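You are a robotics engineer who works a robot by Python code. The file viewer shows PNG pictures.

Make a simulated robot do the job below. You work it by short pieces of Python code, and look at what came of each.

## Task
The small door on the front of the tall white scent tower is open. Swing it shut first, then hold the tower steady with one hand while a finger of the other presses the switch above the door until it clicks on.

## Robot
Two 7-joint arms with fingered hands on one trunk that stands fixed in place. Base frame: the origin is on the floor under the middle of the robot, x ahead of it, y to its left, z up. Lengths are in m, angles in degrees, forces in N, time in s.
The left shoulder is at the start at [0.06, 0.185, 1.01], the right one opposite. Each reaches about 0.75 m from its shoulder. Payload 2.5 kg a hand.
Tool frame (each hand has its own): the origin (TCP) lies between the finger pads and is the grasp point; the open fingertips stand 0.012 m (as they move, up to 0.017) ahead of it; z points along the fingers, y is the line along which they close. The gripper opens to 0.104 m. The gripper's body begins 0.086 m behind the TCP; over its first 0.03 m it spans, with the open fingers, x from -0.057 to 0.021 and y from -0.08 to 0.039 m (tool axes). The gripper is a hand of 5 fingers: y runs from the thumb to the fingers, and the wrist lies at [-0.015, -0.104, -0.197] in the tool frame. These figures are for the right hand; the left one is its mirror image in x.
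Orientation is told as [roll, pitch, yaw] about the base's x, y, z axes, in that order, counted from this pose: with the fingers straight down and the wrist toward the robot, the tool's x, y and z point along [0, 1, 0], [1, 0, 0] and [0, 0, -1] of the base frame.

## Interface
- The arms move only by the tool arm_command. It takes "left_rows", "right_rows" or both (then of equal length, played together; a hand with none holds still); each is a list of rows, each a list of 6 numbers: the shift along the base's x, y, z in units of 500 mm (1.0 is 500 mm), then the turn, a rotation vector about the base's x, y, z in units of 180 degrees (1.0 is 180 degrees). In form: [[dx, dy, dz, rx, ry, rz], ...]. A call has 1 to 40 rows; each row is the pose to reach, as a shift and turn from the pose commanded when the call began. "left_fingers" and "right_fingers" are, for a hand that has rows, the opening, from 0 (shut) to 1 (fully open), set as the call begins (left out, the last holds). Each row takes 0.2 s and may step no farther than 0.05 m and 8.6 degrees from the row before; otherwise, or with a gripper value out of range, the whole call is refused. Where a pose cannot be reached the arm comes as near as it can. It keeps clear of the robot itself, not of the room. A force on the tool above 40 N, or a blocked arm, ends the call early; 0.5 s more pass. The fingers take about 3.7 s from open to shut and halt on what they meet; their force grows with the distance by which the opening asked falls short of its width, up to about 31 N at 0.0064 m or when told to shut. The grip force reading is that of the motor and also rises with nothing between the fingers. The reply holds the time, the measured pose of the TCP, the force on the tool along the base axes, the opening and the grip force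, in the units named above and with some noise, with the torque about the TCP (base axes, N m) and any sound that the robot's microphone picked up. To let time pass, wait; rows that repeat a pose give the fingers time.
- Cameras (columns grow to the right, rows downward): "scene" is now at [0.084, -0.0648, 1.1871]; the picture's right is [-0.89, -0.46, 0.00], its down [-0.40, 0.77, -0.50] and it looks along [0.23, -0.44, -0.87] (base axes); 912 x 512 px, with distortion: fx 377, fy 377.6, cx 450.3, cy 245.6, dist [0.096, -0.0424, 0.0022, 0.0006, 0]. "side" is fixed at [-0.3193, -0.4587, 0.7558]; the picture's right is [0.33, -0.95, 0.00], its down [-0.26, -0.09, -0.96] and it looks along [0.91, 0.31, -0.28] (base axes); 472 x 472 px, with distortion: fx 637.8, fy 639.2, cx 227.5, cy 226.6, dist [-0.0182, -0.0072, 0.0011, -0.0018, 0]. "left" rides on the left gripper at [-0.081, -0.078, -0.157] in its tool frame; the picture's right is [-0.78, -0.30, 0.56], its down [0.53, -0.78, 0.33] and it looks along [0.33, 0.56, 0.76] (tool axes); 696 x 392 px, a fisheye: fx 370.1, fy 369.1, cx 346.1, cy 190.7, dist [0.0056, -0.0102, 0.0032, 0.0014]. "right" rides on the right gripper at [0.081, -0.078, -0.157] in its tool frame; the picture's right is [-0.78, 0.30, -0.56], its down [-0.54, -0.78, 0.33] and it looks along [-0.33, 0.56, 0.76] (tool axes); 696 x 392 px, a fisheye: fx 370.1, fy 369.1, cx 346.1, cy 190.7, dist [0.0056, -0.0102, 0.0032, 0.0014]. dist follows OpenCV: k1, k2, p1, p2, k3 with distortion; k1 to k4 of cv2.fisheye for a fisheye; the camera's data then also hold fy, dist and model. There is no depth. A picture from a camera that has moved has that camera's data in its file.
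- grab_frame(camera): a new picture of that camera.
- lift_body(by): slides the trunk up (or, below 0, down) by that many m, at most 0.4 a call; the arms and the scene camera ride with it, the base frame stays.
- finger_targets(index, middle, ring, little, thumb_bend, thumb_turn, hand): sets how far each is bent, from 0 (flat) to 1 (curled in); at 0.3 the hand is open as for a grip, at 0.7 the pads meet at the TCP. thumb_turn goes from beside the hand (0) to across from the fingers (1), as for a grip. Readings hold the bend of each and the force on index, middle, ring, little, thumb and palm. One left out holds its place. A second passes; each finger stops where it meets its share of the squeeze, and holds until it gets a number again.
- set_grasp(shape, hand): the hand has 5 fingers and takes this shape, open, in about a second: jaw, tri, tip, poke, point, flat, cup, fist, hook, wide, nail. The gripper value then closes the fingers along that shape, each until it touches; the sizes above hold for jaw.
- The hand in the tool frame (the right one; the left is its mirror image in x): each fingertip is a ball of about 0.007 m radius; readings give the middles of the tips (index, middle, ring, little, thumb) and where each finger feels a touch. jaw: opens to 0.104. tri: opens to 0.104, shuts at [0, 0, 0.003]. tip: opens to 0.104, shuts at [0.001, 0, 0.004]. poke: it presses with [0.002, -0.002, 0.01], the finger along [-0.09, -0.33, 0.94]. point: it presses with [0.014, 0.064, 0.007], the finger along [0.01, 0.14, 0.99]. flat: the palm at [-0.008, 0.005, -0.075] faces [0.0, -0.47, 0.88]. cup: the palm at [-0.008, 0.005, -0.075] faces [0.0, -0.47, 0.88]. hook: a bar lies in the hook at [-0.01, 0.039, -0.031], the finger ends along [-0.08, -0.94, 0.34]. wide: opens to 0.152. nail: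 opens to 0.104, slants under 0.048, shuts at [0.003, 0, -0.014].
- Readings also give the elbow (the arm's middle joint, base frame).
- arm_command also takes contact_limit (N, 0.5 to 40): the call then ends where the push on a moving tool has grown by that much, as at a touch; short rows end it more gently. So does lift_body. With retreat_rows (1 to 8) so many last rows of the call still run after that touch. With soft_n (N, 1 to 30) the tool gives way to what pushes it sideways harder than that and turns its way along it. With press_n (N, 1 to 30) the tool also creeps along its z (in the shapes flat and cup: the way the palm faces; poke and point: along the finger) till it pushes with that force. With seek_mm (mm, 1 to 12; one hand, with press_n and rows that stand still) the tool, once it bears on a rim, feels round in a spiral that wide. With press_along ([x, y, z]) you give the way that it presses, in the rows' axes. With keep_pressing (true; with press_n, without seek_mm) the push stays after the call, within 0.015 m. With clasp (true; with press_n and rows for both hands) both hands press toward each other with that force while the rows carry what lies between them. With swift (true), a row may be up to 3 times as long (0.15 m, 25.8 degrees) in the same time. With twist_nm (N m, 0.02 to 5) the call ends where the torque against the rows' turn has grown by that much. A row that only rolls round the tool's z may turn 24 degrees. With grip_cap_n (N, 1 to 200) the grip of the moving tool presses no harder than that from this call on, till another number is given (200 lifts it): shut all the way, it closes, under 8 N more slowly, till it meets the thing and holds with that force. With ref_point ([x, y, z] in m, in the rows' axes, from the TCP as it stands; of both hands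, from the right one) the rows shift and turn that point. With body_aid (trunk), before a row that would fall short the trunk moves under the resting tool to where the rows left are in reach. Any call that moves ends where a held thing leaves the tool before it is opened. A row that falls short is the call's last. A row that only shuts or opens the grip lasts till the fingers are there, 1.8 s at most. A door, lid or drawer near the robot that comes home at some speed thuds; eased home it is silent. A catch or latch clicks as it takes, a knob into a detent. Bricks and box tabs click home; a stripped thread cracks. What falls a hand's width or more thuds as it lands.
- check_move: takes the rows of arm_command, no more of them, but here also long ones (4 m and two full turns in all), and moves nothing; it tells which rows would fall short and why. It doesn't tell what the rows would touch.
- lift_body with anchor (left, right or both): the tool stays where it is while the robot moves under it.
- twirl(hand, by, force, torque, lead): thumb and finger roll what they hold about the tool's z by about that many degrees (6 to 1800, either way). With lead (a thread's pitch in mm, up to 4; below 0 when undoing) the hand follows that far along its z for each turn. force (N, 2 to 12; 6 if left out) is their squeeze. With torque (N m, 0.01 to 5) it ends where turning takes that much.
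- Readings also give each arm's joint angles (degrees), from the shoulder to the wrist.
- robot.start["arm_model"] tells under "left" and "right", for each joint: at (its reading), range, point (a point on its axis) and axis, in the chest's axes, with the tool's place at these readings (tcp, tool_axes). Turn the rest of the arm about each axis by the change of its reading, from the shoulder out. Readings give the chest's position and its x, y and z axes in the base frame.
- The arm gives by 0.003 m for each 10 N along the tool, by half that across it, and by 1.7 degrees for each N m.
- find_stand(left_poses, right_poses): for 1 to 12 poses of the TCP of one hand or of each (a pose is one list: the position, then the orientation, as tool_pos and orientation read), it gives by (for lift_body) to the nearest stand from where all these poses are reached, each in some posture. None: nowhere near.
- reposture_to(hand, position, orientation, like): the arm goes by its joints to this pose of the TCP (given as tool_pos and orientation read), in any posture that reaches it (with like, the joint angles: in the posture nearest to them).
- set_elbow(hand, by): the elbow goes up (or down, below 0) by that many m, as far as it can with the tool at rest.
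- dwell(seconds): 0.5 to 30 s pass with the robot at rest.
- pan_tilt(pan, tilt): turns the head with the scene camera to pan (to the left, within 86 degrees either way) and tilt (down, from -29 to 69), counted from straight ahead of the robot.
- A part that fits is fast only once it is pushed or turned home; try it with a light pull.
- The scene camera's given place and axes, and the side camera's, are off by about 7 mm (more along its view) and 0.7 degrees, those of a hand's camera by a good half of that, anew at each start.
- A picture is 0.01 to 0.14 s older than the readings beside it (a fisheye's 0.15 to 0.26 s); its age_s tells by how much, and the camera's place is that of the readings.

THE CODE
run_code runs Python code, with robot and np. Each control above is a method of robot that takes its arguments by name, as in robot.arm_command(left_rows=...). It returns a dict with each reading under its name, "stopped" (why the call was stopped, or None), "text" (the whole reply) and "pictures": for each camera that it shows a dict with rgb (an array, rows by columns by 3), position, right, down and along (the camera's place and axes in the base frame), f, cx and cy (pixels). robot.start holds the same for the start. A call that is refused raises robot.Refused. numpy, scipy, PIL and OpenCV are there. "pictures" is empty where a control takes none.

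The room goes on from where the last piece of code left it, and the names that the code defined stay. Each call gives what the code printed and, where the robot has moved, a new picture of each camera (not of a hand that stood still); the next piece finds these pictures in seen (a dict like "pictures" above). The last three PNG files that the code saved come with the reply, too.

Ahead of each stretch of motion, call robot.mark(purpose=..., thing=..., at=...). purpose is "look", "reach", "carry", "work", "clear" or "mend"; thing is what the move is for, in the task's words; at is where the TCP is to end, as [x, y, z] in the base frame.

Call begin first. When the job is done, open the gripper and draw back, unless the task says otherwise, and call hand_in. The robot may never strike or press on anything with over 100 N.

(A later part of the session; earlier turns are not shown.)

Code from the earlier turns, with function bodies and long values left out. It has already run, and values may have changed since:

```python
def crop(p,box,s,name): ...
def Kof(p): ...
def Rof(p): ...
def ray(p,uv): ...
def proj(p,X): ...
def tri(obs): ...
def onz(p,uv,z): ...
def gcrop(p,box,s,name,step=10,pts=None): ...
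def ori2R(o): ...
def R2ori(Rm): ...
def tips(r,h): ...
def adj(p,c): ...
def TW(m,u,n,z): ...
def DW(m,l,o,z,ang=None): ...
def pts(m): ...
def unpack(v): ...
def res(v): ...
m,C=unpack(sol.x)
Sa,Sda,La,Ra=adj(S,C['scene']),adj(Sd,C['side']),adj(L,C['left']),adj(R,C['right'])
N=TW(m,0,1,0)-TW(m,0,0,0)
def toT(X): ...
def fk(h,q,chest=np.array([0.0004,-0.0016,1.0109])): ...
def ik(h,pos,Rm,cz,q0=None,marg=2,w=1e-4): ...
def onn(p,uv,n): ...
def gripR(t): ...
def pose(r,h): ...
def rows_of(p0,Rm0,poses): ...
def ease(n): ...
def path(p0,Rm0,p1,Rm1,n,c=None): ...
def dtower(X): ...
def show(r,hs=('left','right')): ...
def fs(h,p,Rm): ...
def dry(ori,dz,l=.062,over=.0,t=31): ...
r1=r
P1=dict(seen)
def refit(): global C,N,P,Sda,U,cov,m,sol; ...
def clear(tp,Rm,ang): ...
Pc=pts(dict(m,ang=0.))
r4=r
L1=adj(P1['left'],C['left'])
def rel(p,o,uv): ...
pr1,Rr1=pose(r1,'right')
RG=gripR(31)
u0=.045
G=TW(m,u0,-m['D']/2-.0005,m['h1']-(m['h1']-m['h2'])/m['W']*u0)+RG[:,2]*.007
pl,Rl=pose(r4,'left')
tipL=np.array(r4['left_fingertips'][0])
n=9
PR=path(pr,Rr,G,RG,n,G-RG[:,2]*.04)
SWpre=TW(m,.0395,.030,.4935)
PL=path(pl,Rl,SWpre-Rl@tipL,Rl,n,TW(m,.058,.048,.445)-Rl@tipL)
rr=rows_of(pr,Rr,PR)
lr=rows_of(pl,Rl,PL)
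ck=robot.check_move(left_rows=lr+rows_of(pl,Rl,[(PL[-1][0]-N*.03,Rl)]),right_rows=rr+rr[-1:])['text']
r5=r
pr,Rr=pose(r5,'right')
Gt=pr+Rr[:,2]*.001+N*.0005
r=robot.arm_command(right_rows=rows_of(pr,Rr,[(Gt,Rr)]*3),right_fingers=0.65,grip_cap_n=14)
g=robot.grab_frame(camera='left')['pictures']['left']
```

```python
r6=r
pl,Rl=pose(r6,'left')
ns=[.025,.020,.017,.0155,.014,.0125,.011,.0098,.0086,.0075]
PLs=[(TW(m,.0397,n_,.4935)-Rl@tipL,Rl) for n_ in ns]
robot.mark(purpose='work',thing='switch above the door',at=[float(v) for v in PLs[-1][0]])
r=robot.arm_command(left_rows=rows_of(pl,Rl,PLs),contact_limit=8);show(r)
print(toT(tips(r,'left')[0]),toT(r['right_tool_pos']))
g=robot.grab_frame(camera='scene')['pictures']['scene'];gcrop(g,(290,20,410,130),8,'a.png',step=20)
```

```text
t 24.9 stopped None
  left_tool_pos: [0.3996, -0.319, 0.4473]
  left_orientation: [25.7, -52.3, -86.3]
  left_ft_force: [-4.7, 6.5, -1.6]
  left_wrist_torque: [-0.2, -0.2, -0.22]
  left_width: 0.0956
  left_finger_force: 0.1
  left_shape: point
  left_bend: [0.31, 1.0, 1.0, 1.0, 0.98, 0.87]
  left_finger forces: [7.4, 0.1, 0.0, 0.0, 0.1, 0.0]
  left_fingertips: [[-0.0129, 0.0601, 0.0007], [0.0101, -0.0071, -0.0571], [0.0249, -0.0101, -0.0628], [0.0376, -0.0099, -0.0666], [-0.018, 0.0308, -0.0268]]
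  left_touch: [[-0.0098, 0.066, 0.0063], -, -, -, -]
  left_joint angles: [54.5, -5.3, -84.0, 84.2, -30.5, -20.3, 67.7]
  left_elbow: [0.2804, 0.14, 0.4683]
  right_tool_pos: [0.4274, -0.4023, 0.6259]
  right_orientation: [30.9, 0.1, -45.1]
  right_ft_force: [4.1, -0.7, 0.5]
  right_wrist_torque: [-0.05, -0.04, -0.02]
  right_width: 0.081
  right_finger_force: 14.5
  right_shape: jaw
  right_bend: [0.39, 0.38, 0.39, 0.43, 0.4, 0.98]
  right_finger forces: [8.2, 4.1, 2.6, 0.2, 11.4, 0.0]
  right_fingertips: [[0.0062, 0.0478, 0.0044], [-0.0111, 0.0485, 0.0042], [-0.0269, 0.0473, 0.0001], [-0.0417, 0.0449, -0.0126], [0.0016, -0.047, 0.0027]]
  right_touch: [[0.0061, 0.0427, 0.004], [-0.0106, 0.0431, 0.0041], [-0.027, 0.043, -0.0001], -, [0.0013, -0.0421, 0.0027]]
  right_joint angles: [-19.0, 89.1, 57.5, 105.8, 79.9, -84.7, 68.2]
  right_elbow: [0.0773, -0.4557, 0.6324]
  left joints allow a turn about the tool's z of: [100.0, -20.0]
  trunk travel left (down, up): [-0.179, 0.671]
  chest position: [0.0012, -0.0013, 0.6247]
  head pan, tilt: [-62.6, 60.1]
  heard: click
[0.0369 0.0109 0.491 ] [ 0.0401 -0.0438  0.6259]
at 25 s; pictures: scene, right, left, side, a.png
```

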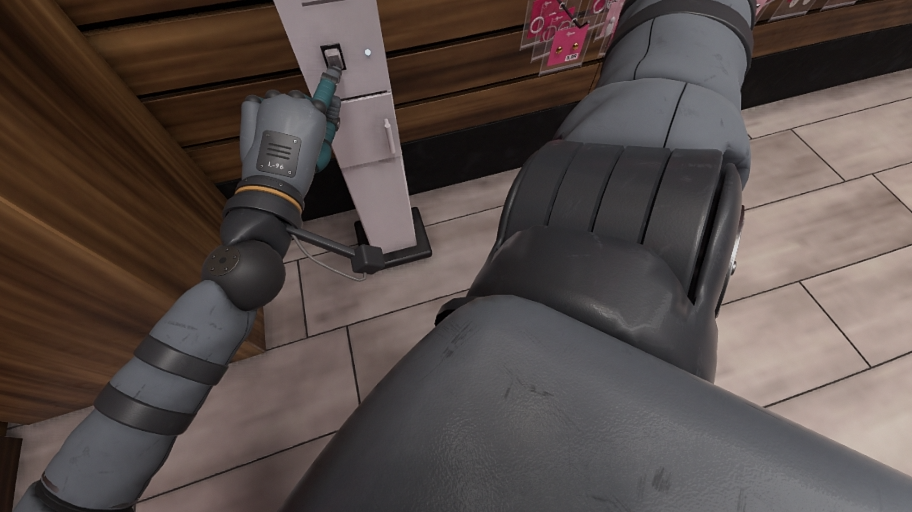

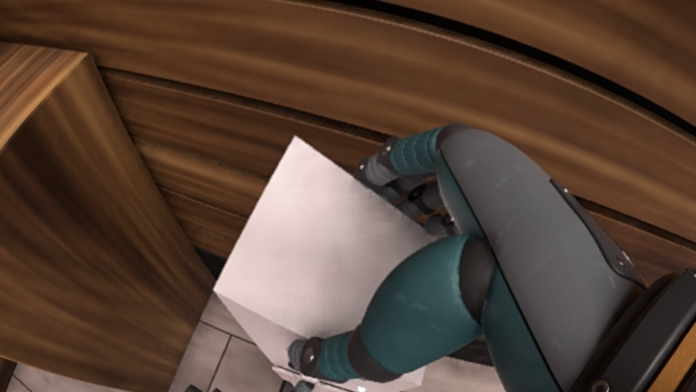

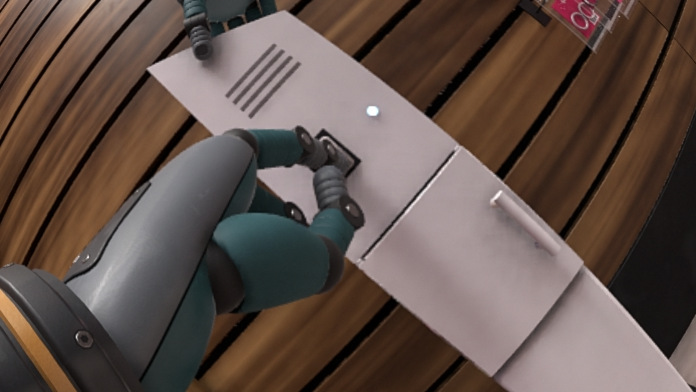

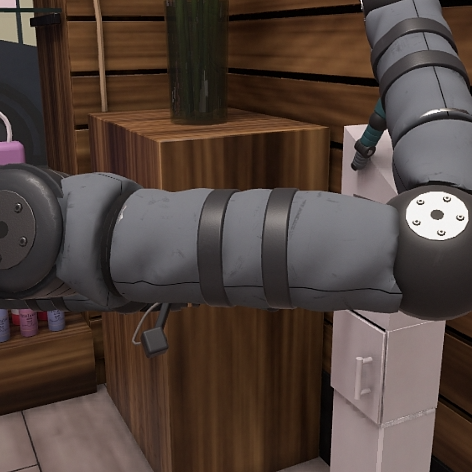

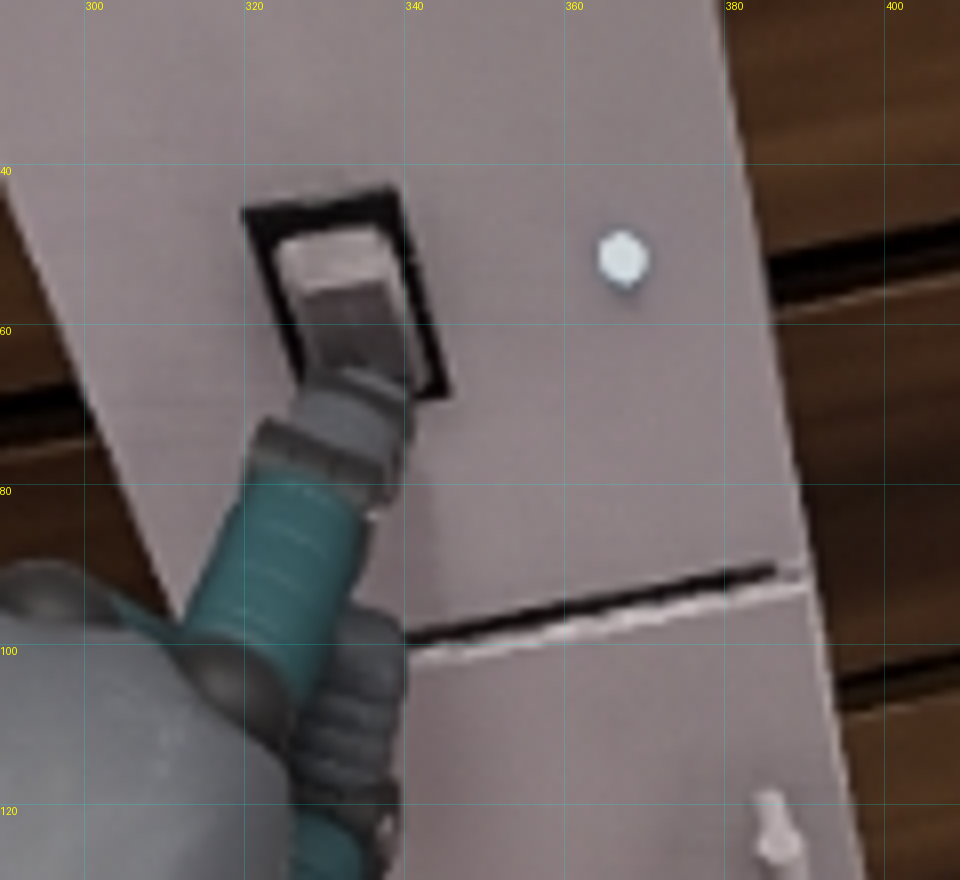

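```python
r7=r
pc,Rl=PLs[-1]
pe=TW(m,-.005,.135,.4935)-Rl@tipL
PL=[(pc+N*.003,Rl)]+path(pc+N*.003,Rl,pe,Rl,7,pc+N*.05)
lr=rows_of(pc,Rl,PL);ck=robot.check_move(left_rows=lr)['text'];print(ck)
if ck.startswith('every'):
    robot.mark(purpose='clear',thing='switch above the door',at=[float(v) for v in pe])
    r=robot.arm_command(left_rows=lr);show(r)
```

```text
every row is in reach
left fingertips at the last pose, as now bent (base frame): [[0.335, -0.241, 0.491], [0.324, -0.152, 0.476], [0.334, -0.14, 0.481], [0.342, -0.132, 0.487], [0.316, -0.207, 0.482]]
t 26.9 stopped None
  left_tool_pos: [0.3425, -0.1974, 0.4479]
  left_orientation: [25.2, -52.0, -85.3]
  left_ft_force: [0.1, -0.4, 0.4]
  left_wrist_torque: [0.04, -0.03, 0.03]
  left_width: 0.0956
  left_finger_force: 0.1
  left_shape: point
  left_bend: [0.29, 1.0, 1.0, 1.0, 0.98, 0.87]
  left_finger forces: [0.1, 0.0, 0.1, 0.0, 0.0, 0.1]
  left_fingertips: [[-0.0126, 0.0629, -0.001], [0.0101, -0.0071, -0.0571], [0.0249, -0.0101, -0.0628], [0.0376, -0.0099, -0.0666], [-0.018, 0.0308, -0.0268]]
  left_joint angles: [52.1, 20.7, -88.9, 119.3, -30.6, -31.0, 66.0]
  left_elbow: [0.2655, 0.2641, 0.4646]
  right_tool_pos: [0.4272, -0.4017, 0.6267]
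  right_orientation: [31.0, 0.1, -44.9]
  right_ft_force: [0.6, 1.7, 0.3]
  right_wrist_torque: [-0.04, -0.06, 0.02]
  right_width: 0.0803
  right_finger_force: 13.8
  right_shape: jaw
  right_bend: [0.39, 0.39, 0.39, 0.43, 0.4, 0.99]
  right_finger forces: [6.5, 3.3, 2.1, 0.0, 13.1, 0.1]
  right_fingertips: [[0.0062, 0.047, 0.0037], [-0.0111, 0.0485, 0.0042], [-0.0269, 0.0473, 0.0001], [-0.0417, 0.0449, -0.0126], [-0.0001, -0.0477, 0.003]]
  right_touch: [[0.0058, 0.0426, 0.0039], [-0.0109, 0.0426, 0.0044], [-0.0276, 0.0426, 0.0001], -, [-0.0008, -0.0421, 0.0015]]
  right_joint angles: [-19.0, 89.0, 57.5, 106.0, 79.9, -84.7, 68.2]
  right_elbow: [0.0761, -0.4576, 0.6325]
  left joints allow a turn about the tool's z of: [140.0, -70.0]
  trunk travel left (down, up): [-0.179, 0.671]
  chest position: [0.0009, -0.0009, 0.6249]
  head pan, tilt: [-62.6, 60.1]
at 27 s; pictures: scene, left, side
```

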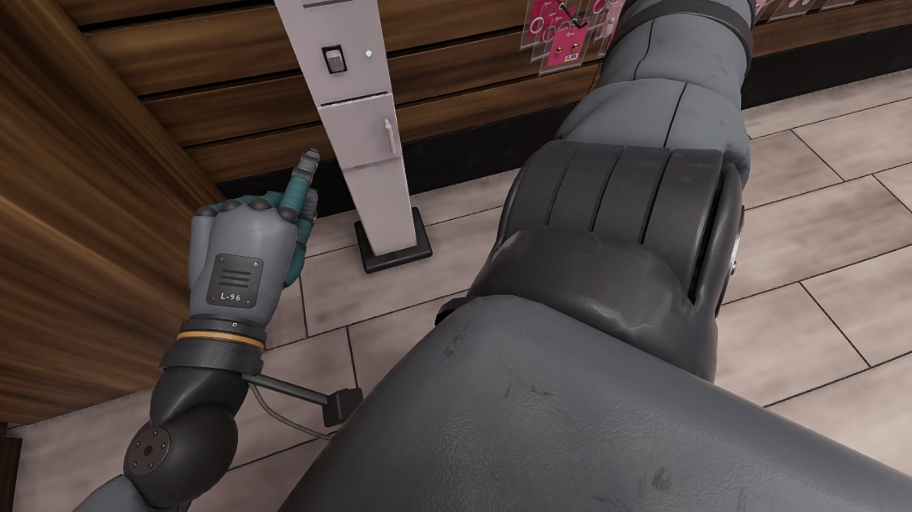

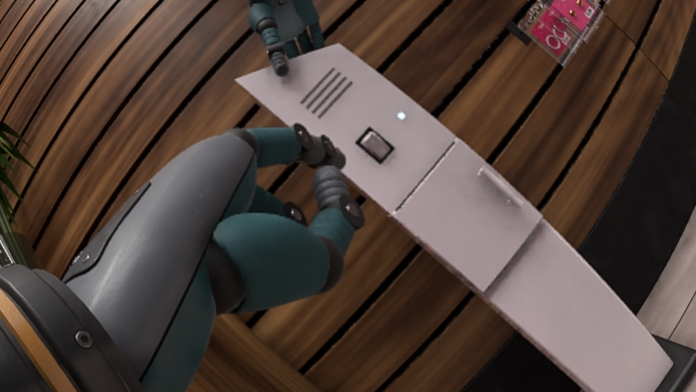

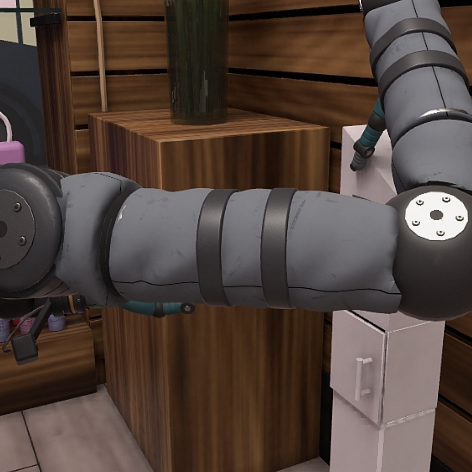

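```python
pr,Rr=pose(r,'right')
pe=TW(m,.088,-.012,.728)
PR=[(pr,Rr)]*3+path(pr,Rr,pe,Rr,8,pr-Rr[:,2]*.07)
print([round(float(dtower(p+np.array(r5['right_fingertips'])@Rm.T).min()),3) for p,Rm in PR])
rr=rows_of(pr,Rr,PR);ck=robot.check_move(right_rows=rr)['text'];print(ck)
if ck.startswith('every'):
    robot.mark(purpose='clear',thing='scent tower',at=[float(v) for v in pe])
    r=robot.arm_command(right_rows=rr,right_fingers=1.0);show(r,('right',))
    g=robot.grab_frame(camera='side')['pictures']['side'];gcrop(g,(310,100,472,460),3.5,'a.png',pts=proj(Sda,list(Pc.values())),step=40)
    g=robot.grab_frame(camera='scene')['pictures']['scene'];gcrop(g,(280,20,450,290),4.5,'b.png',pts=proj(adj(g,C['scene']),list(Pc.values())),step=40)
```

```text
[0.016, 0.016, 0.016, 0.016, 0.015, 0.033, 0.052, 0.069, 0.084, 0.094, 0.1]
every row is in reach
right fingertips at the last pose, as now bent (base frame): [[0.41, -0.443, 0.727], [0.4, -0.454, 0.718], [0.389, -0.465, 0.714], [0.373, -0.476, 0.717], [0.338, -0.379, 0.725]]
t 30.5 stopped None
  right_tool_pos: [0.3707, -0.4148, 0.7278]
  right_orientation: [31.0, 0.2, -44.9]
  right_ft_force: [-0.3, -0.6, 0.7]
  right_wrist_torque: [-0.03, 0.0, -0.02]
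  right_width: 0.1013
  right_finger_force: 0.1
  right_shape: jaw
  right_bend: [0.31, 0.3, 0.3, 0.31, 0.3, 0.97]
  right_finger forces: [0.0, 0.0, 0.0, 0.0, 0.1, 0.0]
  right_fingertips: [[0.0071, 0.0595, 0.002], [-0.0107, 0.0592, 0.0044], [-0.0267, 0.0588, 0.0013], [-0.0431, 0.0567, -0.019], [-0.0002, -0.06, 0.0016]]
  right_joint angles: [-7.5, 98.0, 64.6, 93.9, 87.7, -101.6, 62.0]
  right_elbow: [0.0748, -0.4503, 0.6792]
  right joints allow a turn about the tool's z of: [90.0, -120.0]
  trunk travel left (down, up): [-0.179, 0.671]
  chest position: [0.0008, -0.0011, 0.6249]
  head pan, tilt: [-62.6, 60.1]
at 31 s; pictures: scene, right, side, a.png, b.png
```

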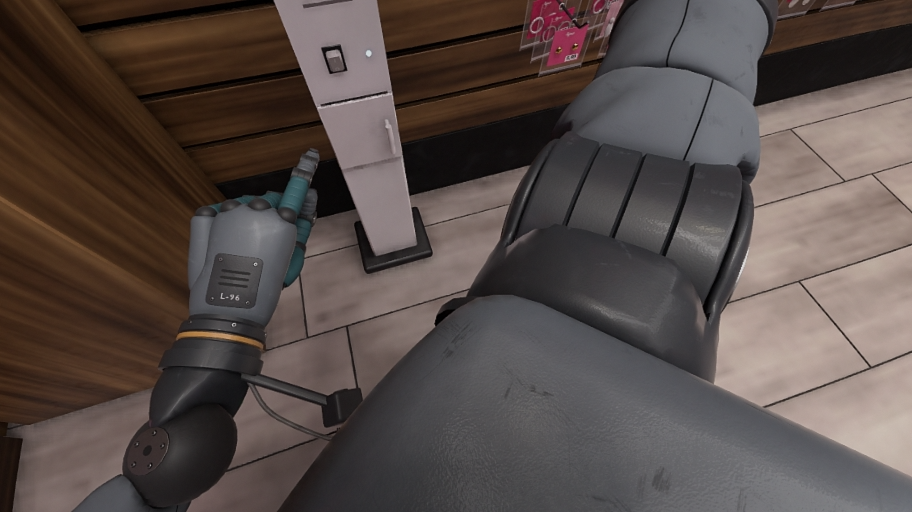

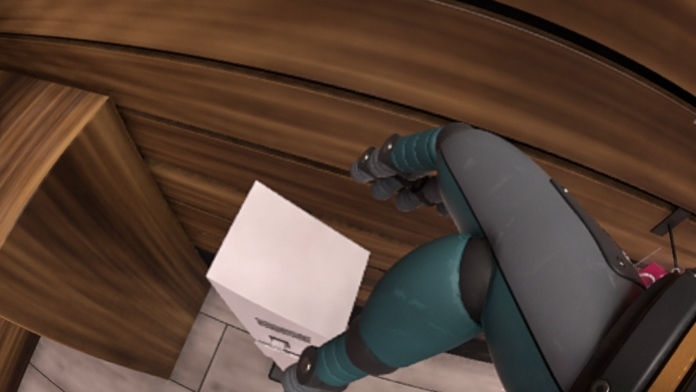

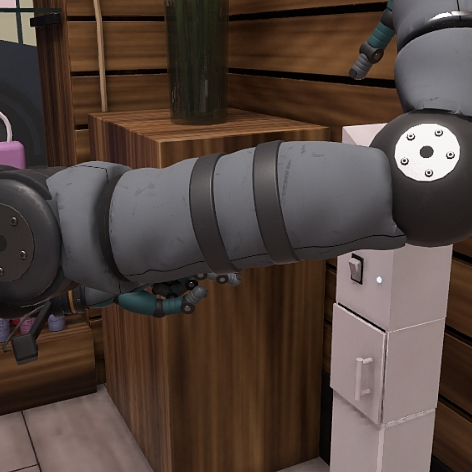

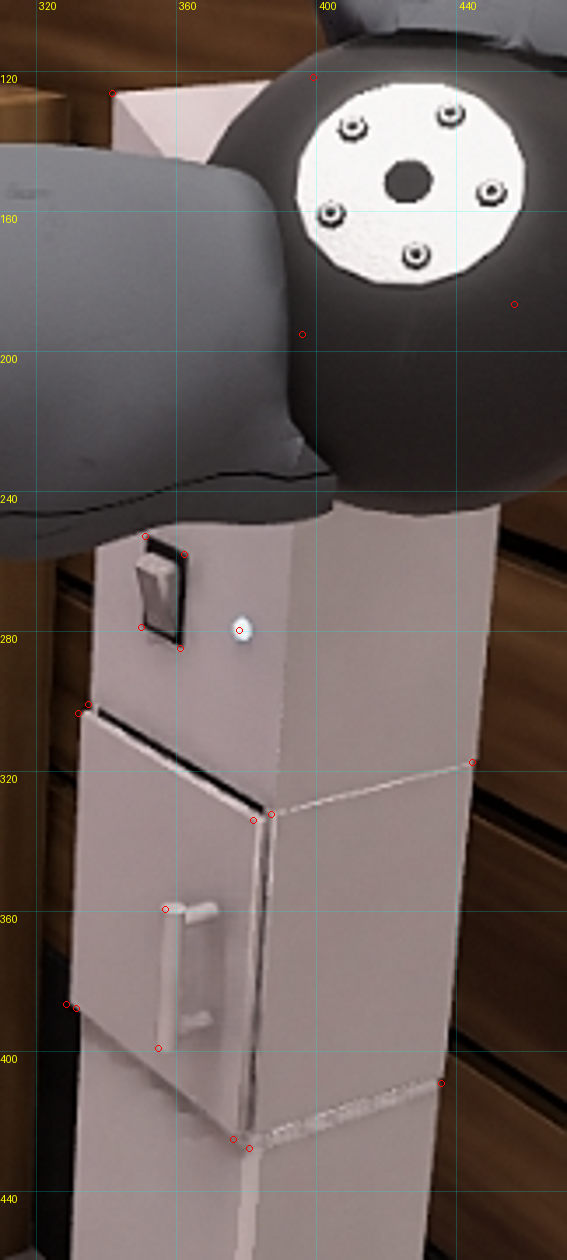

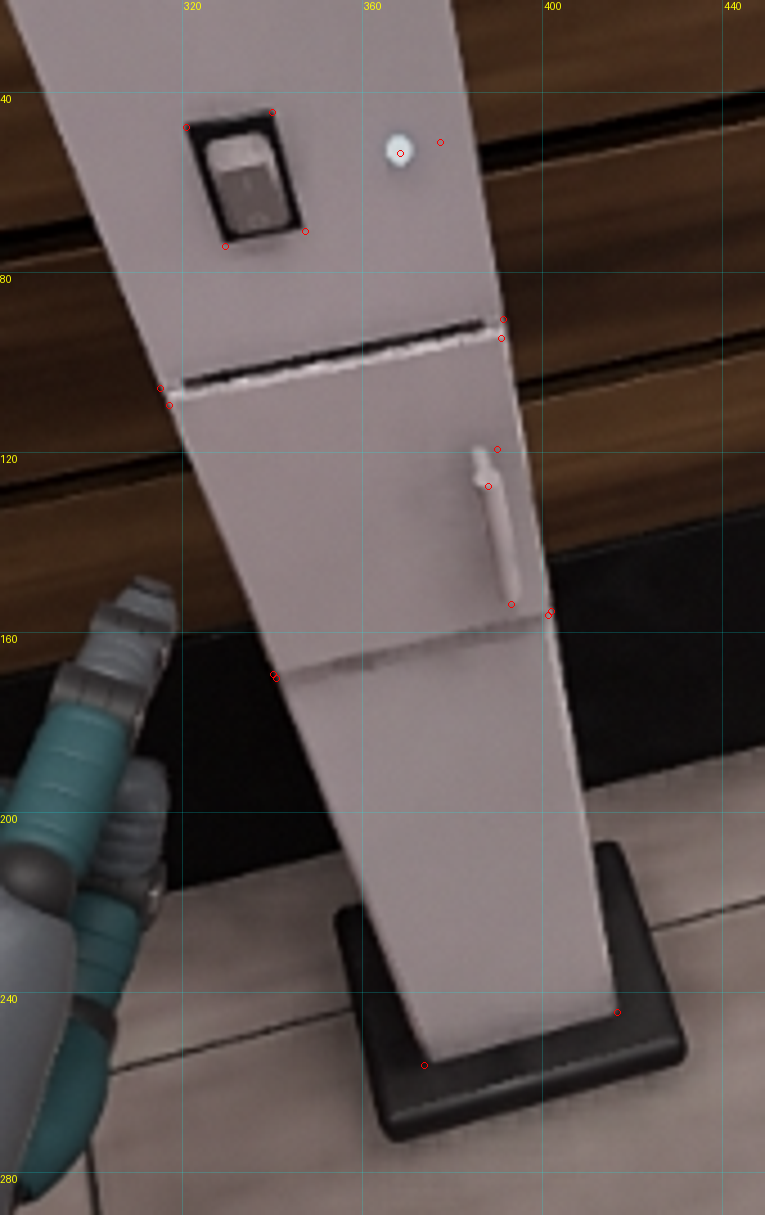

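Request:
hand_in()

```text
Handed in.
```

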